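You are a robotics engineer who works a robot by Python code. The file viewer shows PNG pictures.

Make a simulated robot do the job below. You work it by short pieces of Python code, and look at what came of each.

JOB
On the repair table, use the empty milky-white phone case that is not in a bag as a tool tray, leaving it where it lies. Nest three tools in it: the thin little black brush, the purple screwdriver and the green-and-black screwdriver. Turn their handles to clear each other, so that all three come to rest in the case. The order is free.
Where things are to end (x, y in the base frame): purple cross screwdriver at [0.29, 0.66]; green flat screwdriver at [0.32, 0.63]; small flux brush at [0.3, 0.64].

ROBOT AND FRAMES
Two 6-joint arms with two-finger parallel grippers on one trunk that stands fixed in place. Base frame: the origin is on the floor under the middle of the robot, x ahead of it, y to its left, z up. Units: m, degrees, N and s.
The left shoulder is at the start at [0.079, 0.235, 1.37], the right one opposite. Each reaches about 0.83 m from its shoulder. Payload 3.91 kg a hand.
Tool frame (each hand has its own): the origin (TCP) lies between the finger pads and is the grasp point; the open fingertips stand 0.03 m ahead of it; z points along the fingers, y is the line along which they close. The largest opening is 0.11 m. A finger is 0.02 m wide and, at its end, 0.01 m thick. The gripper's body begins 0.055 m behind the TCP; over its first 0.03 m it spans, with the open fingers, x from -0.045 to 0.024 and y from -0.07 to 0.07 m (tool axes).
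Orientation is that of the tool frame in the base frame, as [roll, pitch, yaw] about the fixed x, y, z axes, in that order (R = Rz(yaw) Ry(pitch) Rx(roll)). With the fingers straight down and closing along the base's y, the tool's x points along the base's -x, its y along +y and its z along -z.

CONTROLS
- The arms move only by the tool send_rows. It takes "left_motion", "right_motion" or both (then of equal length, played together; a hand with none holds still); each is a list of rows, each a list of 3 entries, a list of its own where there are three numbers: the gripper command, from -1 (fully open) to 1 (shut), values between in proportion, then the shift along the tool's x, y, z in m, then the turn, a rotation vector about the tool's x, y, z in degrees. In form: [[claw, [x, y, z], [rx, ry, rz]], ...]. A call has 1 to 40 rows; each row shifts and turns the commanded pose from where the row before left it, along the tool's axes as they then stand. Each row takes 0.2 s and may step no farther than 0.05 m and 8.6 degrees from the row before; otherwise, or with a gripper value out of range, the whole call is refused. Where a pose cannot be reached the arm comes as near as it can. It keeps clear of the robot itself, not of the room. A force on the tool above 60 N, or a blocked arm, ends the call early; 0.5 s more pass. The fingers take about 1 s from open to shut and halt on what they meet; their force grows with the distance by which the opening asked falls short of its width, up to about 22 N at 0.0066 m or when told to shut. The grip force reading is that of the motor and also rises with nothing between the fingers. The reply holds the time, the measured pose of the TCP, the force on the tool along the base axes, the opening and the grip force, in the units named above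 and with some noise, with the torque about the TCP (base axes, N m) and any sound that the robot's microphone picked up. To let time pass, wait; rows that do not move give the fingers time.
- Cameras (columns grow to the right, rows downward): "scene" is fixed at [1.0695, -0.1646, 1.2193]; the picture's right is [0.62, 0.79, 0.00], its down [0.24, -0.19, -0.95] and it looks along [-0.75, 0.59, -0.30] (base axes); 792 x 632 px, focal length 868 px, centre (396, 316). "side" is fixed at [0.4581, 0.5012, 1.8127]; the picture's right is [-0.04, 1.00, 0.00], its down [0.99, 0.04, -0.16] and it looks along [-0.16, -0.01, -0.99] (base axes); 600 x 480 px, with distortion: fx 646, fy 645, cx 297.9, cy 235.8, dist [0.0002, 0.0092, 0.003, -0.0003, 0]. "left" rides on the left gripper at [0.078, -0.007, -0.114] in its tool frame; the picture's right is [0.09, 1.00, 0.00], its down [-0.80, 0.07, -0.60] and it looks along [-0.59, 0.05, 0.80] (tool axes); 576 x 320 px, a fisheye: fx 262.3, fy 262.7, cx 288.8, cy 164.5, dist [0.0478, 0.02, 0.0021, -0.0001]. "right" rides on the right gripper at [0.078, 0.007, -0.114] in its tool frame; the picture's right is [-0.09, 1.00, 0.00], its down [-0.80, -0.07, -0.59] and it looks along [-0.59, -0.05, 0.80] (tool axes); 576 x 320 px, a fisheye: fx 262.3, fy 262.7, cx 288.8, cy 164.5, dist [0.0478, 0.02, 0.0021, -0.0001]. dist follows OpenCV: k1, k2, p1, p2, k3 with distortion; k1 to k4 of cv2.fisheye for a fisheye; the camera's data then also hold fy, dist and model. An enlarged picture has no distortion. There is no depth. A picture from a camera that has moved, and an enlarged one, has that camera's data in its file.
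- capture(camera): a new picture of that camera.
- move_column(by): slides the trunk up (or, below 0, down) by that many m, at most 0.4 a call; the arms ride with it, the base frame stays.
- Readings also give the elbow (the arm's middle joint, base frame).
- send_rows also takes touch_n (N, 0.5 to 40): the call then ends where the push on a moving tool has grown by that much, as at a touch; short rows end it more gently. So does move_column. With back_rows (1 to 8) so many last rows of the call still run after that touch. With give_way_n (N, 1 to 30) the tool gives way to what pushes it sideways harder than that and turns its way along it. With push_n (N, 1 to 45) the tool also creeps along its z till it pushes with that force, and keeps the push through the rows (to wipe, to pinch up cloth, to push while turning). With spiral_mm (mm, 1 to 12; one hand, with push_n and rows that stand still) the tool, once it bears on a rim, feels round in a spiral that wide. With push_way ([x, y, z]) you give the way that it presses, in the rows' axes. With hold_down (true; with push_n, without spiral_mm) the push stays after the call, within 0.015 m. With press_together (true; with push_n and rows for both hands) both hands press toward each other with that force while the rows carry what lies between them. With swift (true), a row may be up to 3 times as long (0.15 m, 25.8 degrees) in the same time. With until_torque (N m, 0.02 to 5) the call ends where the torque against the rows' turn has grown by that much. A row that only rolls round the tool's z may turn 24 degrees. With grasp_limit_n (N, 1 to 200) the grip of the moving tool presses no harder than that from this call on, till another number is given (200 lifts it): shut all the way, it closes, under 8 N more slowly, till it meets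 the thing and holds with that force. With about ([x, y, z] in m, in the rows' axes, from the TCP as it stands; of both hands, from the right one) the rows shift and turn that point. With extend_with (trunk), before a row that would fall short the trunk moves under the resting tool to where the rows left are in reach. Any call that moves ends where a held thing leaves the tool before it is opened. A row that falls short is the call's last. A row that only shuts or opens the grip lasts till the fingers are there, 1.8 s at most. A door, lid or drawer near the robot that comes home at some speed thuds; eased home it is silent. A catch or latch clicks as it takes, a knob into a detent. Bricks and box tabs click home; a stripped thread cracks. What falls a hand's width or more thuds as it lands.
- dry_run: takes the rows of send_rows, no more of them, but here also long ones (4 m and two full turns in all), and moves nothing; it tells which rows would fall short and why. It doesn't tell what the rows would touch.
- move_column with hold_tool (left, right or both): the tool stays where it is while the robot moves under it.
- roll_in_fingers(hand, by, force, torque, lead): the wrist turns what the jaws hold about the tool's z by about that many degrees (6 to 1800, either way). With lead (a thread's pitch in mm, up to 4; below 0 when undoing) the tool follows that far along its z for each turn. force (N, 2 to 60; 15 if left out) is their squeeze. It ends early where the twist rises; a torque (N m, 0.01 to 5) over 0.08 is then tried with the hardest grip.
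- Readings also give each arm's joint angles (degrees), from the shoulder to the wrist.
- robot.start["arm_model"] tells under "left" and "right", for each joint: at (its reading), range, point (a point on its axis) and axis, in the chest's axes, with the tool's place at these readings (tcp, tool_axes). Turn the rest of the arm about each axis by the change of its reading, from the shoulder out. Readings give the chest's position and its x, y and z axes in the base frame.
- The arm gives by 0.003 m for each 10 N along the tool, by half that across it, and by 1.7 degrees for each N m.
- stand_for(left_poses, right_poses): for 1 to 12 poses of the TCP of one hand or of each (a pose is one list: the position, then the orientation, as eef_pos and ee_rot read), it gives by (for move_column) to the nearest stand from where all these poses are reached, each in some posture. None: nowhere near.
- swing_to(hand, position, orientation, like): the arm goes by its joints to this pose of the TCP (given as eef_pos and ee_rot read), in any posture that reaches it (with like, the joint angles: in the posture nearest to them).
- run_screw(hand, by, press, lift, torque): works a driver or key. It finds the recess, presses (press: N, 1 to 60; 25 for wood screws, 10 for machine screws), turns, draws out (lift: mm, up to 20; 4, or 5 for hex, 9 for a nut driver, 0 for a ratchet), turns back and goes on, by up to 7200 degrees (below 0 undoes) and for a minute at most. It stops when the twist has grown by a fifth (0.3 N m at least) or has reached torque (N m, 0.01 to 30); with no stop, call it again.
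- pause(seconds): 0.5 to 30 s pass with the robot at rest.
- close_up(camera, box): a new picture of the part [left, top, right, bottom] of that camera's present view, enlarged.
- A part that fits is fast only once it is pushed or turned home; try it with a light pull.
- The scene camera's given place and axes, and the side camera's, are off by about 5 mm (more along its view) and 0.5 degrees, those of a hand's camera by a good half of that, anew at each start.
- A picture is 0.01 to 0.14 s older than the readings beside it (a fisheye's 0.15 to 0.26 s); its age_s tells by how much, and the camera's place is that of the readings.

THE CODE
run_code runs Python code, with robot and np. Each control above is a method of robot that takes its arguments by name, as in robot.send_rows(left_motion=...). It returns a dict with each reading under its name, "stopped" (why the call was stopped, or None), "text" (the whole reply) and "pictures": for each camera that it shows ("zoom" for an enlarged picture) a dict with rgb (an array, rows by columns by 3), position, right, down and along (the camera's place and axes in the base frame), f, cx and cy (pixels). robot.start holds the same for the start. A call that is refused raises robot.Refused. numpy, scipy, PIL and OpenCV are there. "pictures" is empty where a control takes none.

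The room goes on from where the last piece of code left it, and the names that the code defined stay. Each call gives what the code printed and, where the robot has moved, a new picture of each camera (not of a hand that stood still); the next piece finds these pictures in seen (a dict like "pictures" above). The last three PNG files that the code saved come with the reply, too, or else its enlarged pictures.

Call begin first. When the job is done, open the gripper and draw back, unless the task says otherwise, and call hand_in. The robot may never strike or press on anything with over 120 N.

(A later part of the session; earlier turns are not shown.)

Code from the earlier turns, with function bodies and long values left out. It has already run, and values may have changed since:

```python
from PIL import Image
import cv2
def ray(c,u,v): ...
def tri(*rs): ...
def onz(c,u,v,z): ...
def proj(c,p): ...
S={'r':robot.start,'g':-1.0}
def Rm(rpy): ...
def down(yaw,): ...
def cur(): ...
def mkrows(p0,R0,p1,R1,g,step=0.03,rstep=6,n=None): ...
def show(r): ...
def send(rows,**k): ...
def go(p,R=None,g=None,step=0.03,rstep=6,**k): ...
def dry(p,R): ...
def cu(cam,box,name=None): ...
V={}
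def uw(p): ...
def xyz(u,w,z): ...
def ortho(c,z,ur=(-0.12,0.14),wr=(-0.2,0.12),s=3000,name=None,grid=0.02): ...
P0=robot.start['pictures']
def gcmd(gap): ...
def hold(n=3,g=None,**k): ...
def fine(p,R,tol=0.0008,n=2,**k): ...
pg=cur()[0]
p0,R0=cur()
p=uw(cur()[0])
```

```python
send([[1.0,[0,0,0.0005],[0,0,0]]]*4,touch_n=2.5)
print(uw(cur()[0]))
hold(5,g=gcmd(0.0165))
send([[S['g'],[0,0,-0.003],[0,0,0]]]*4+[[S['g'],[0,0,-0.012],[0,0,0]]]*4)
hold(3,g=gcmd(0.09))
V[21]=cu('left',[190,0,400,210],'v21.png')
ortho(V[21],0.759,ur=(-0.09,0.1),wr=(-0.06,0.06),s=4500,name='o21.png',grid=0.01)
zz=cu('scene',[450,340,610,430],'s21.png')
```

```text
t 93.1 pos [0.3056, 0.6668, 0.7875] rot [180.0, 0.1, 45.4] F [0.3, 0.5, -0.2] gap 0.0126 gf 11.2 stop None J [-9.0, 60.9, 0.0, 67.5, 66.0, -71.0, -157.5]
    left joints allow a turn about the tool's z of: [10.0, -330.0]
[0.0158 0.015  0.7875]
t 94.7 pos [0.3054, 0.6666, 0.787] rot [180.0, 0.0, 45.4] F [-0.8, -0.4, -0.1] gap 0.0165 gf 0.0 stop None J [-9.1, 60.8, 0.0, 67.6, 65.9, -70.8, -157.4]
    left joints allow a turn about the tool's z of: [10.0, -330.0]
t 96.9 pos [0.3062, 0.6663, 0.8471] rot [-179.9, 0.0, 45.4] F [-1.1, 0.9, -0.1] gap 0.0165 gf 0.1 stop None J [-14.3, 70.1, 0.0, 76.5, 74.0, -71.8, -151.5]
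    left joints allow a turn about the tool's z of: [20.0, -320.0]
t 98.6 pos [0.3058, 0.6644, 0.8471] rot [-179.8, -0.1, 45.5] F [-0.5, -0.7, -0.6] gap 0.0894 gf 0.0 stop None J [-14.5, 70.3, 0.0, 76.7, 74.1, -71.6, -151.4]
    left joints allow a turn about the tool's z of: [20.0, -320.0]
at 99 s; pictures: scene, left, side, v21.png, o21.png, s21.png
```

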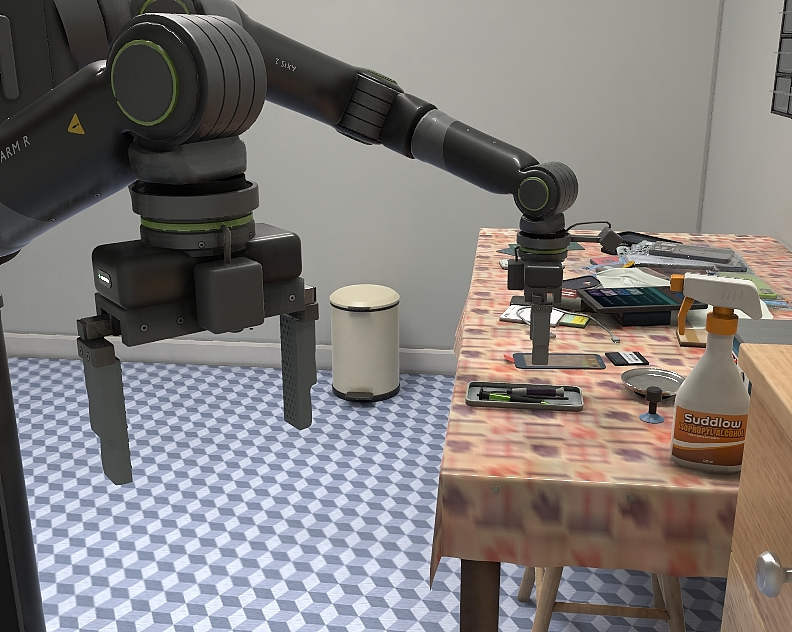

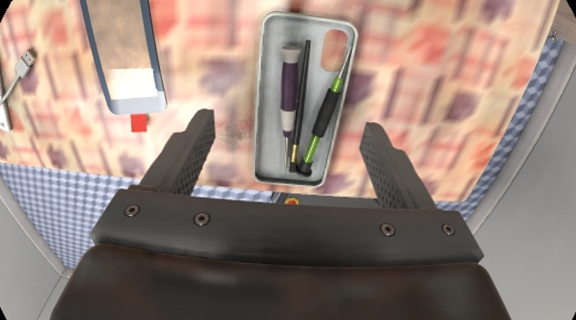

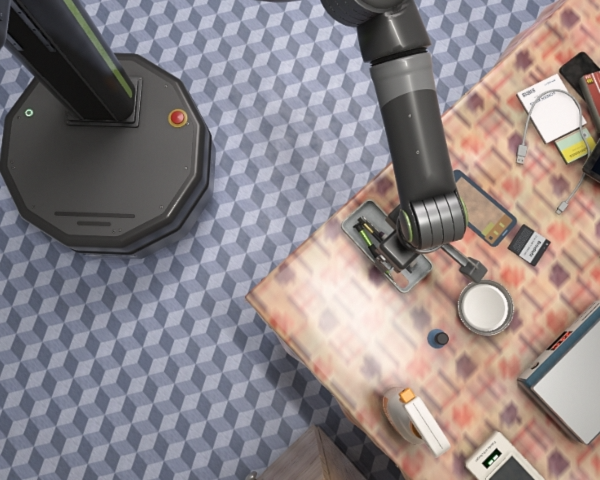

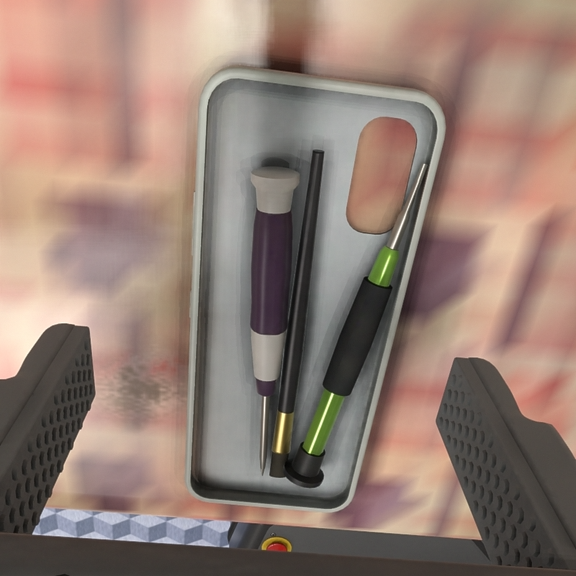

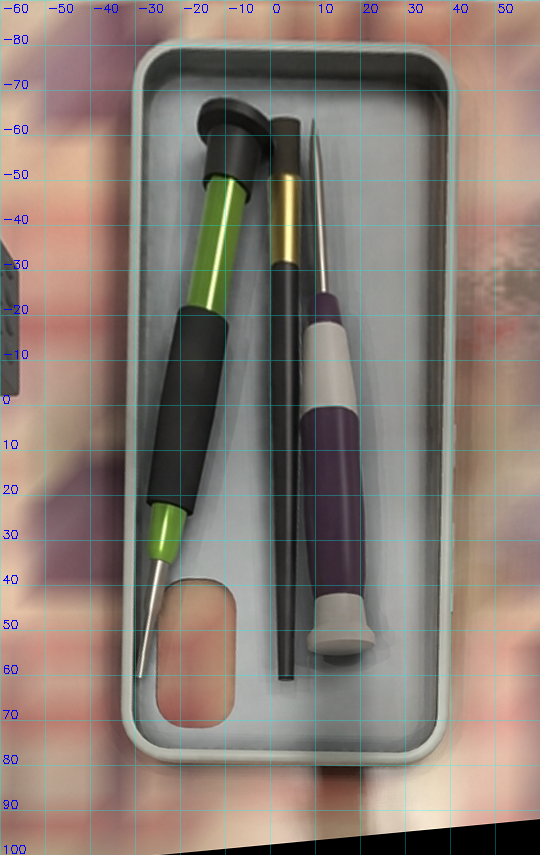

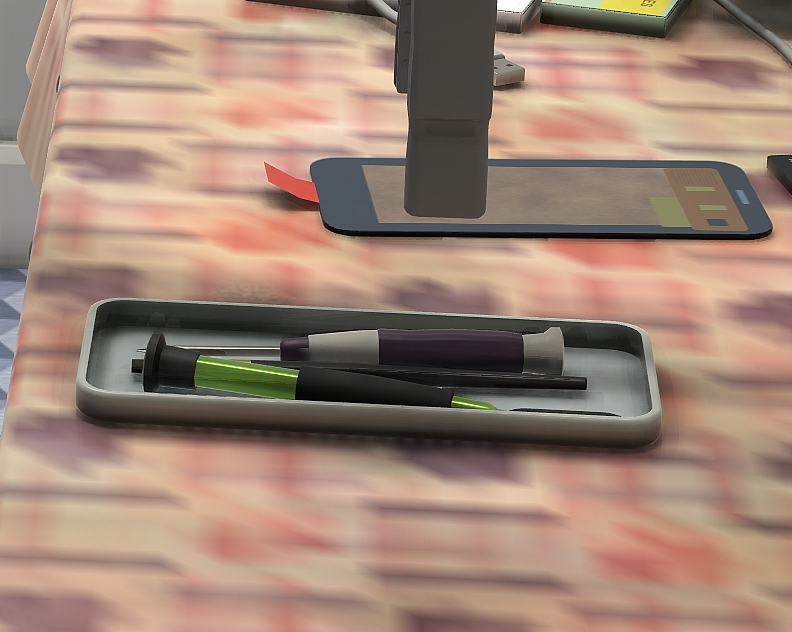

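```python
go(xyz(0.014,0.015,0.93),down(45),g=-1.0,step=0.02)
go([0.31,0.55,0.98],down(120))
go([0.33,0.42,1.0],down(180))
z1=cu('side',[330,195,440,305])
r=robot.pause(seconds=4);S['r']=r
z2=cu('side',[330,195,440,305],'f1.png')
z3=cu('scene',[455,355,595,435],'f2.png')
print(np.abs(z1['rgb'].astype(float)-z2['rgb']).mean())
a=P0['side']['rgb'];b=robot.capture(camera='side')['pictures']['side']['rgb']
d=np.abs(cv2.GaussianBlur(a,(3,3),0).astype(float)-cv2.GaussianBlur(b,(3,3),0)).max(2)
Image.fromarray(np.clip(d*3,0,255).astype('u1')).save('f3.png')
c=V[21]
for n,pa,pb in [('purple',(275,172),(263,478)),('green',(304,473),(425,163)),('brush',(318,152),(277,476))]:
    print(n,(onz(c,*pa,0.757)+onz(c,*pb,0.757))/2)
```

```text
t 100.7 pos [0.3038, 0.6666, 0.9297] rot [-180.0, 0.1, 45.0] F [0.0, 0.2, 0.5] gap 0.1099 gf 0.0 stop None J [-25.7, 88.1, 0.0, 84.4, 91.9, -65.1, -148.0]
    left joints allow a turn about the tool's z of: [20.0, -320.0]
t 102.7 pos [0.3091, 0.6133, 0.9518] rot [-180.0, 0.0, 79.5] F [0.1, -0.1, 0.3] gap 0.1099 gf 0.0 stop None J [-45.4, 108.9, 0.0, 96.4, 108.3, -43.8, -106.0]
    left hand out of reach, approached as far as the arm can: row 7 (row 7: the arm can't take that pose from this posture; short by 0.01 m and 6.0 degrees)
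    left joints allow a turn about the tool's z of: [60.0, -280.0]
t 103.5 pos [0.3098, 0.6066, 0.9528] rot [-179.8, 0.0, 82.3] F [0.3, 0.0, -0.8] gap 0.1099 gf 0.1 stop None J [-40.2, 104.7, 0.0, 98.0, 102.2, -49.0, -99.3]
    left hand out of reach, approached as far as the arm can: row 1 (row 1: the arm can't take that pose from this posture; short by 0.006 m and 3.0 degrees)
    left joints allow a turn about the tool's z of: [70.0, -270.0]
3.384562746462538
purple [0.2917 0.649  0.757 ]
green [0.3177 0.6309 0.757 ]
brush [0.3011 0.6455 0.757 ]
at 108 s; pictures: scene, left, side, f1.png, f2.png, f3.png
```

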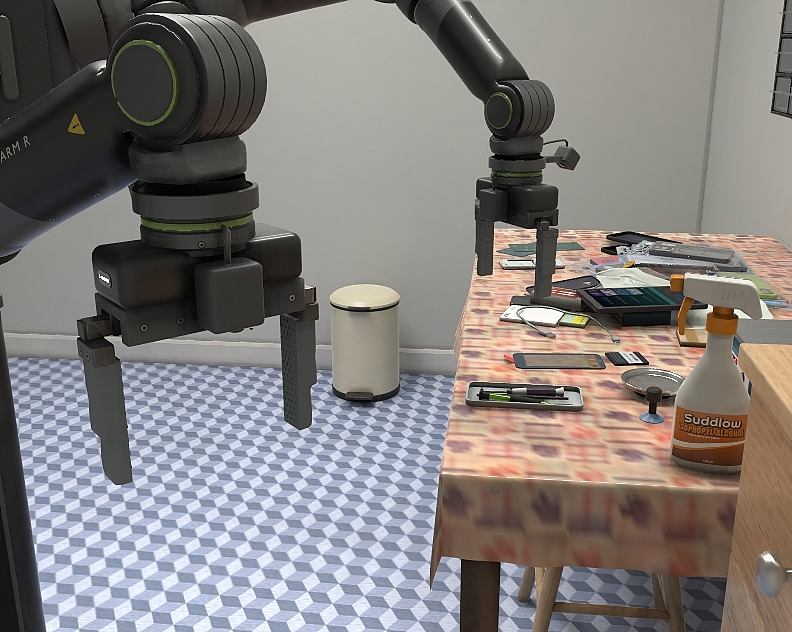

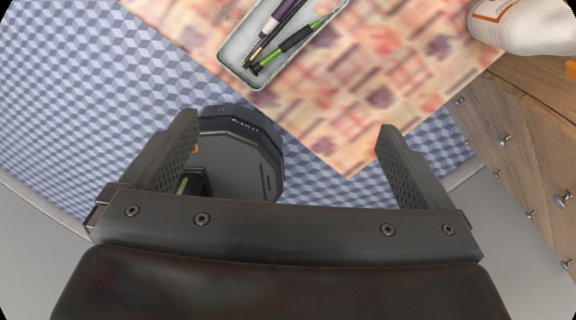

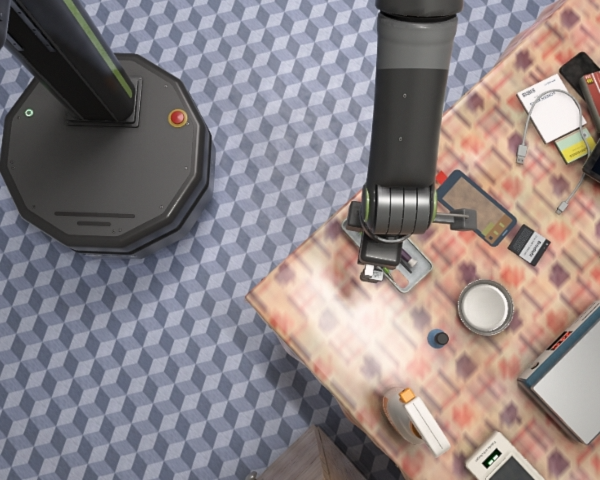

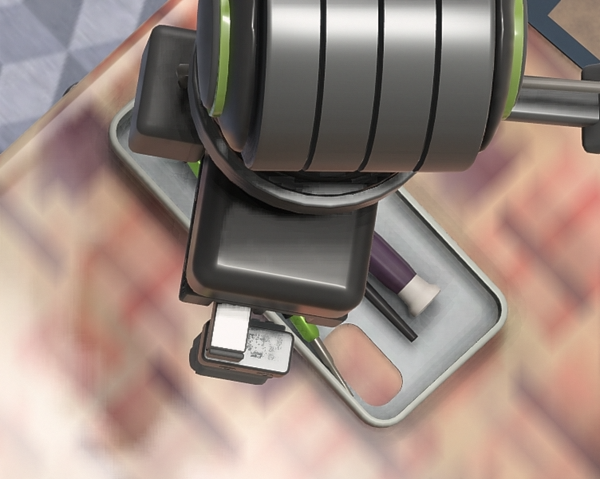

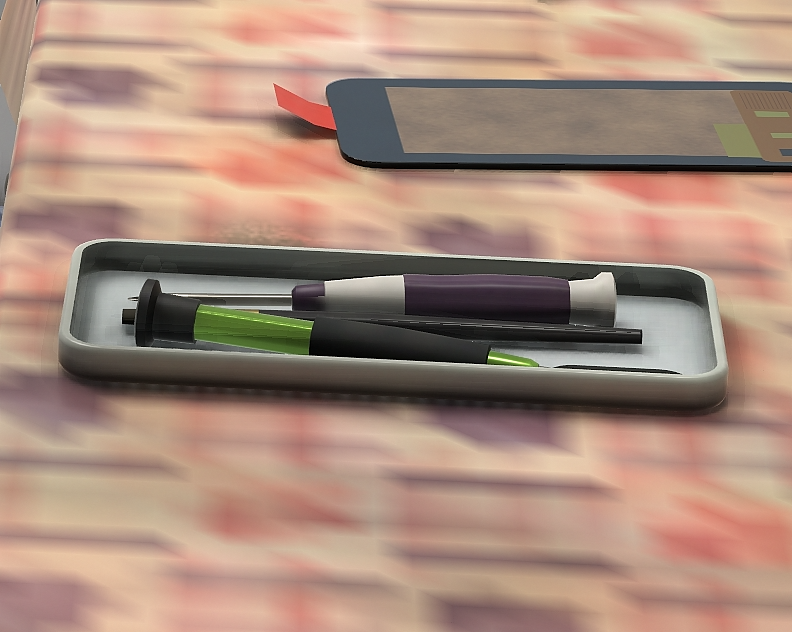

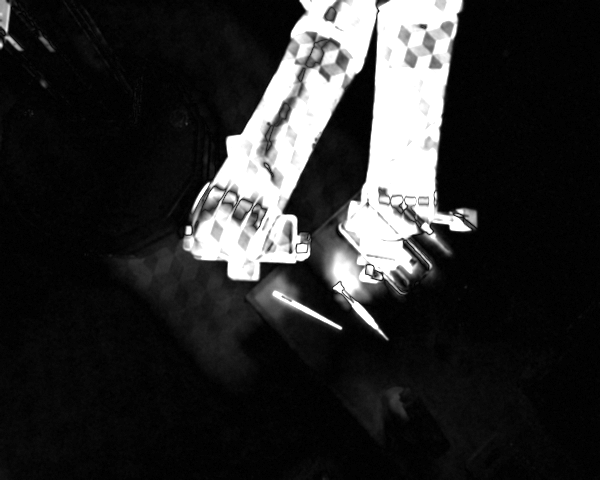

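```python
r=robot.move_column(by=0.12);S['r']=r;show(r)
p0,R0=cur()
w1=[0.34,0.53,1.02]
rows=mkrows(p0,R0,[p0[0],p0[1],1.02],R0,-1.0,0.015)+mkrows(np.array([p0[0],p0[1],1.02]),R0,w1,down(130),-1.0,0.015)+mkrows(np.array(w1),down(130),[0.35,0.43,1.03],down(180),-1.0,0.015)
t=robot.dry_run(left_motion=rows)['text'];print(t)
if 'every row is in reach' in t: send(rows)
z2=cu('side',[330,195,440,305],'f1.png')
z3=cu('scene',[455,355,595,435],'f2.png')
b=robot.capture(camera='side')['pictures']['side']['rgb']
d=np.abs(cv2.GaussianBlur(a,(3,3),0).astype(float)-cv2.GaussianBlur(b,(3,3),0)).max(2)
Image.fromarray(np.clip(d*3,0,255).astype('u1')).save('f3.png')
```

```text
t 109.5 pos [0.3101, 0.6075, 1.0711] rot [-179.9, 0.0, 82.3] F [-0.6, -0.6, -0.2] gap 0.1099 gf 0.1 stop None J [-40.1, 104.5, 0.0, 97.9, 102.1, -49.2, -99.5]
every row is in reach
t 114.7 pos [0.3492, 0.4287, 1.0325] rot [180.0, -0.1, 179.9] F [0.4, 0.7, -0.8] gap 0.1099 gf 0.0 stop None J [-4.8, 55.8, 0.0, 119.8, 57.2, -101.9, 23.5]
    left joints allow a turn about the tool's z of: [190.0, -140.0]
at 115 s; pictures: scene, right, left, side, f1.png, f2.png, f3.png
```

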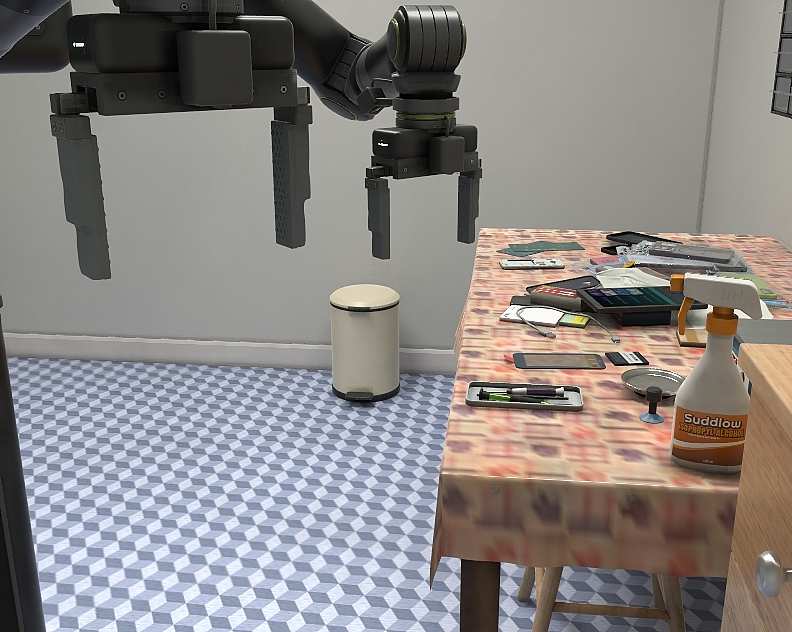

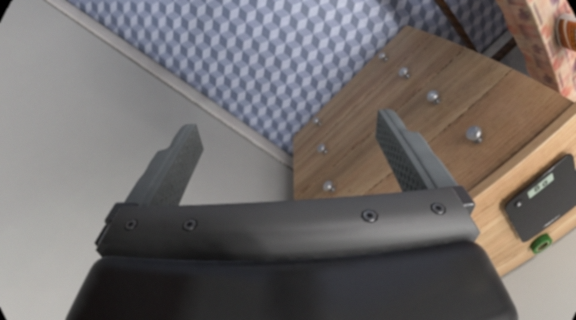

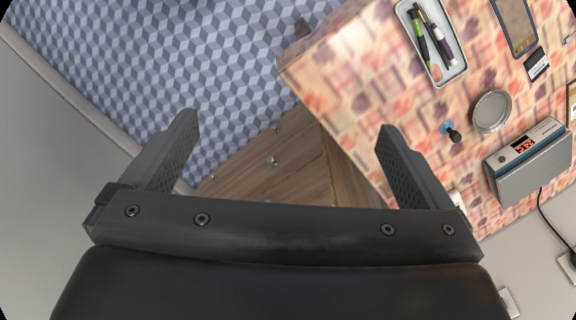

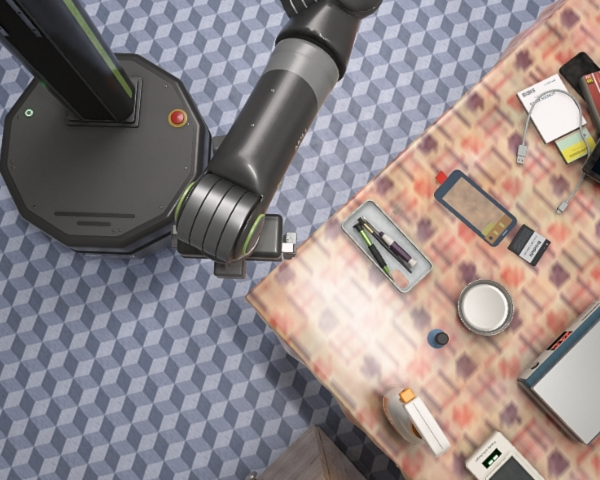

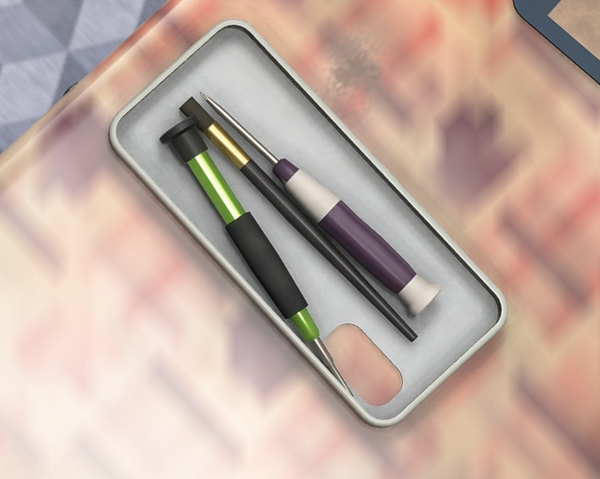

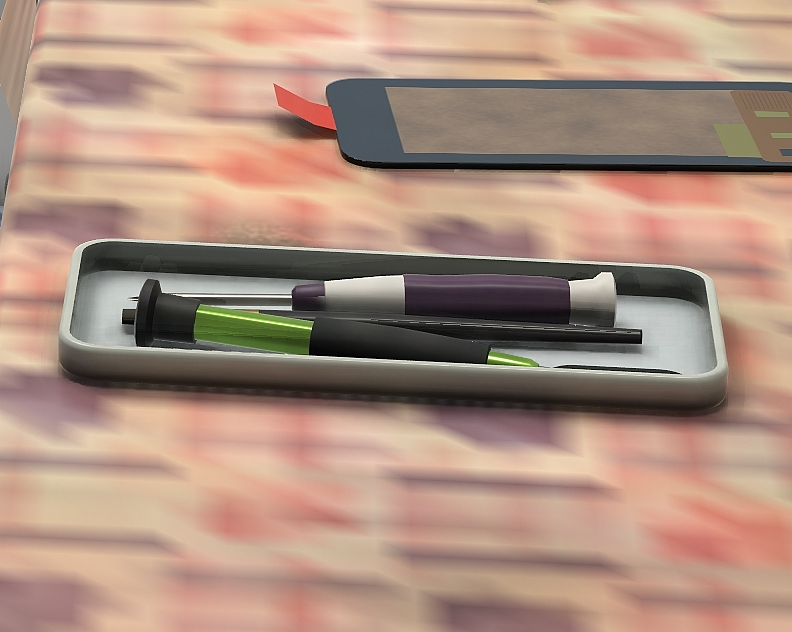

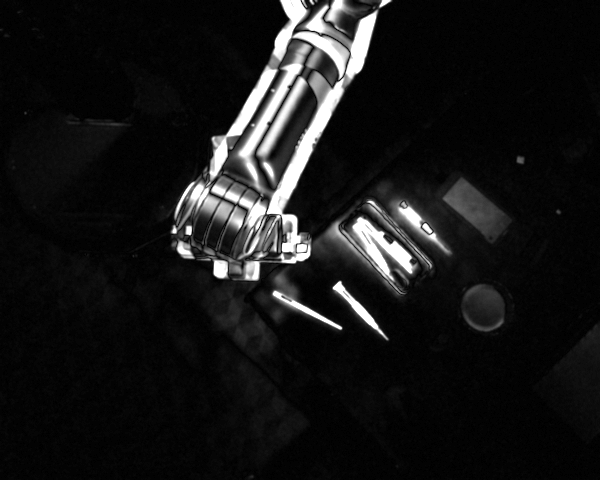

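Request:
hand_in()

```text
Handed in.
```

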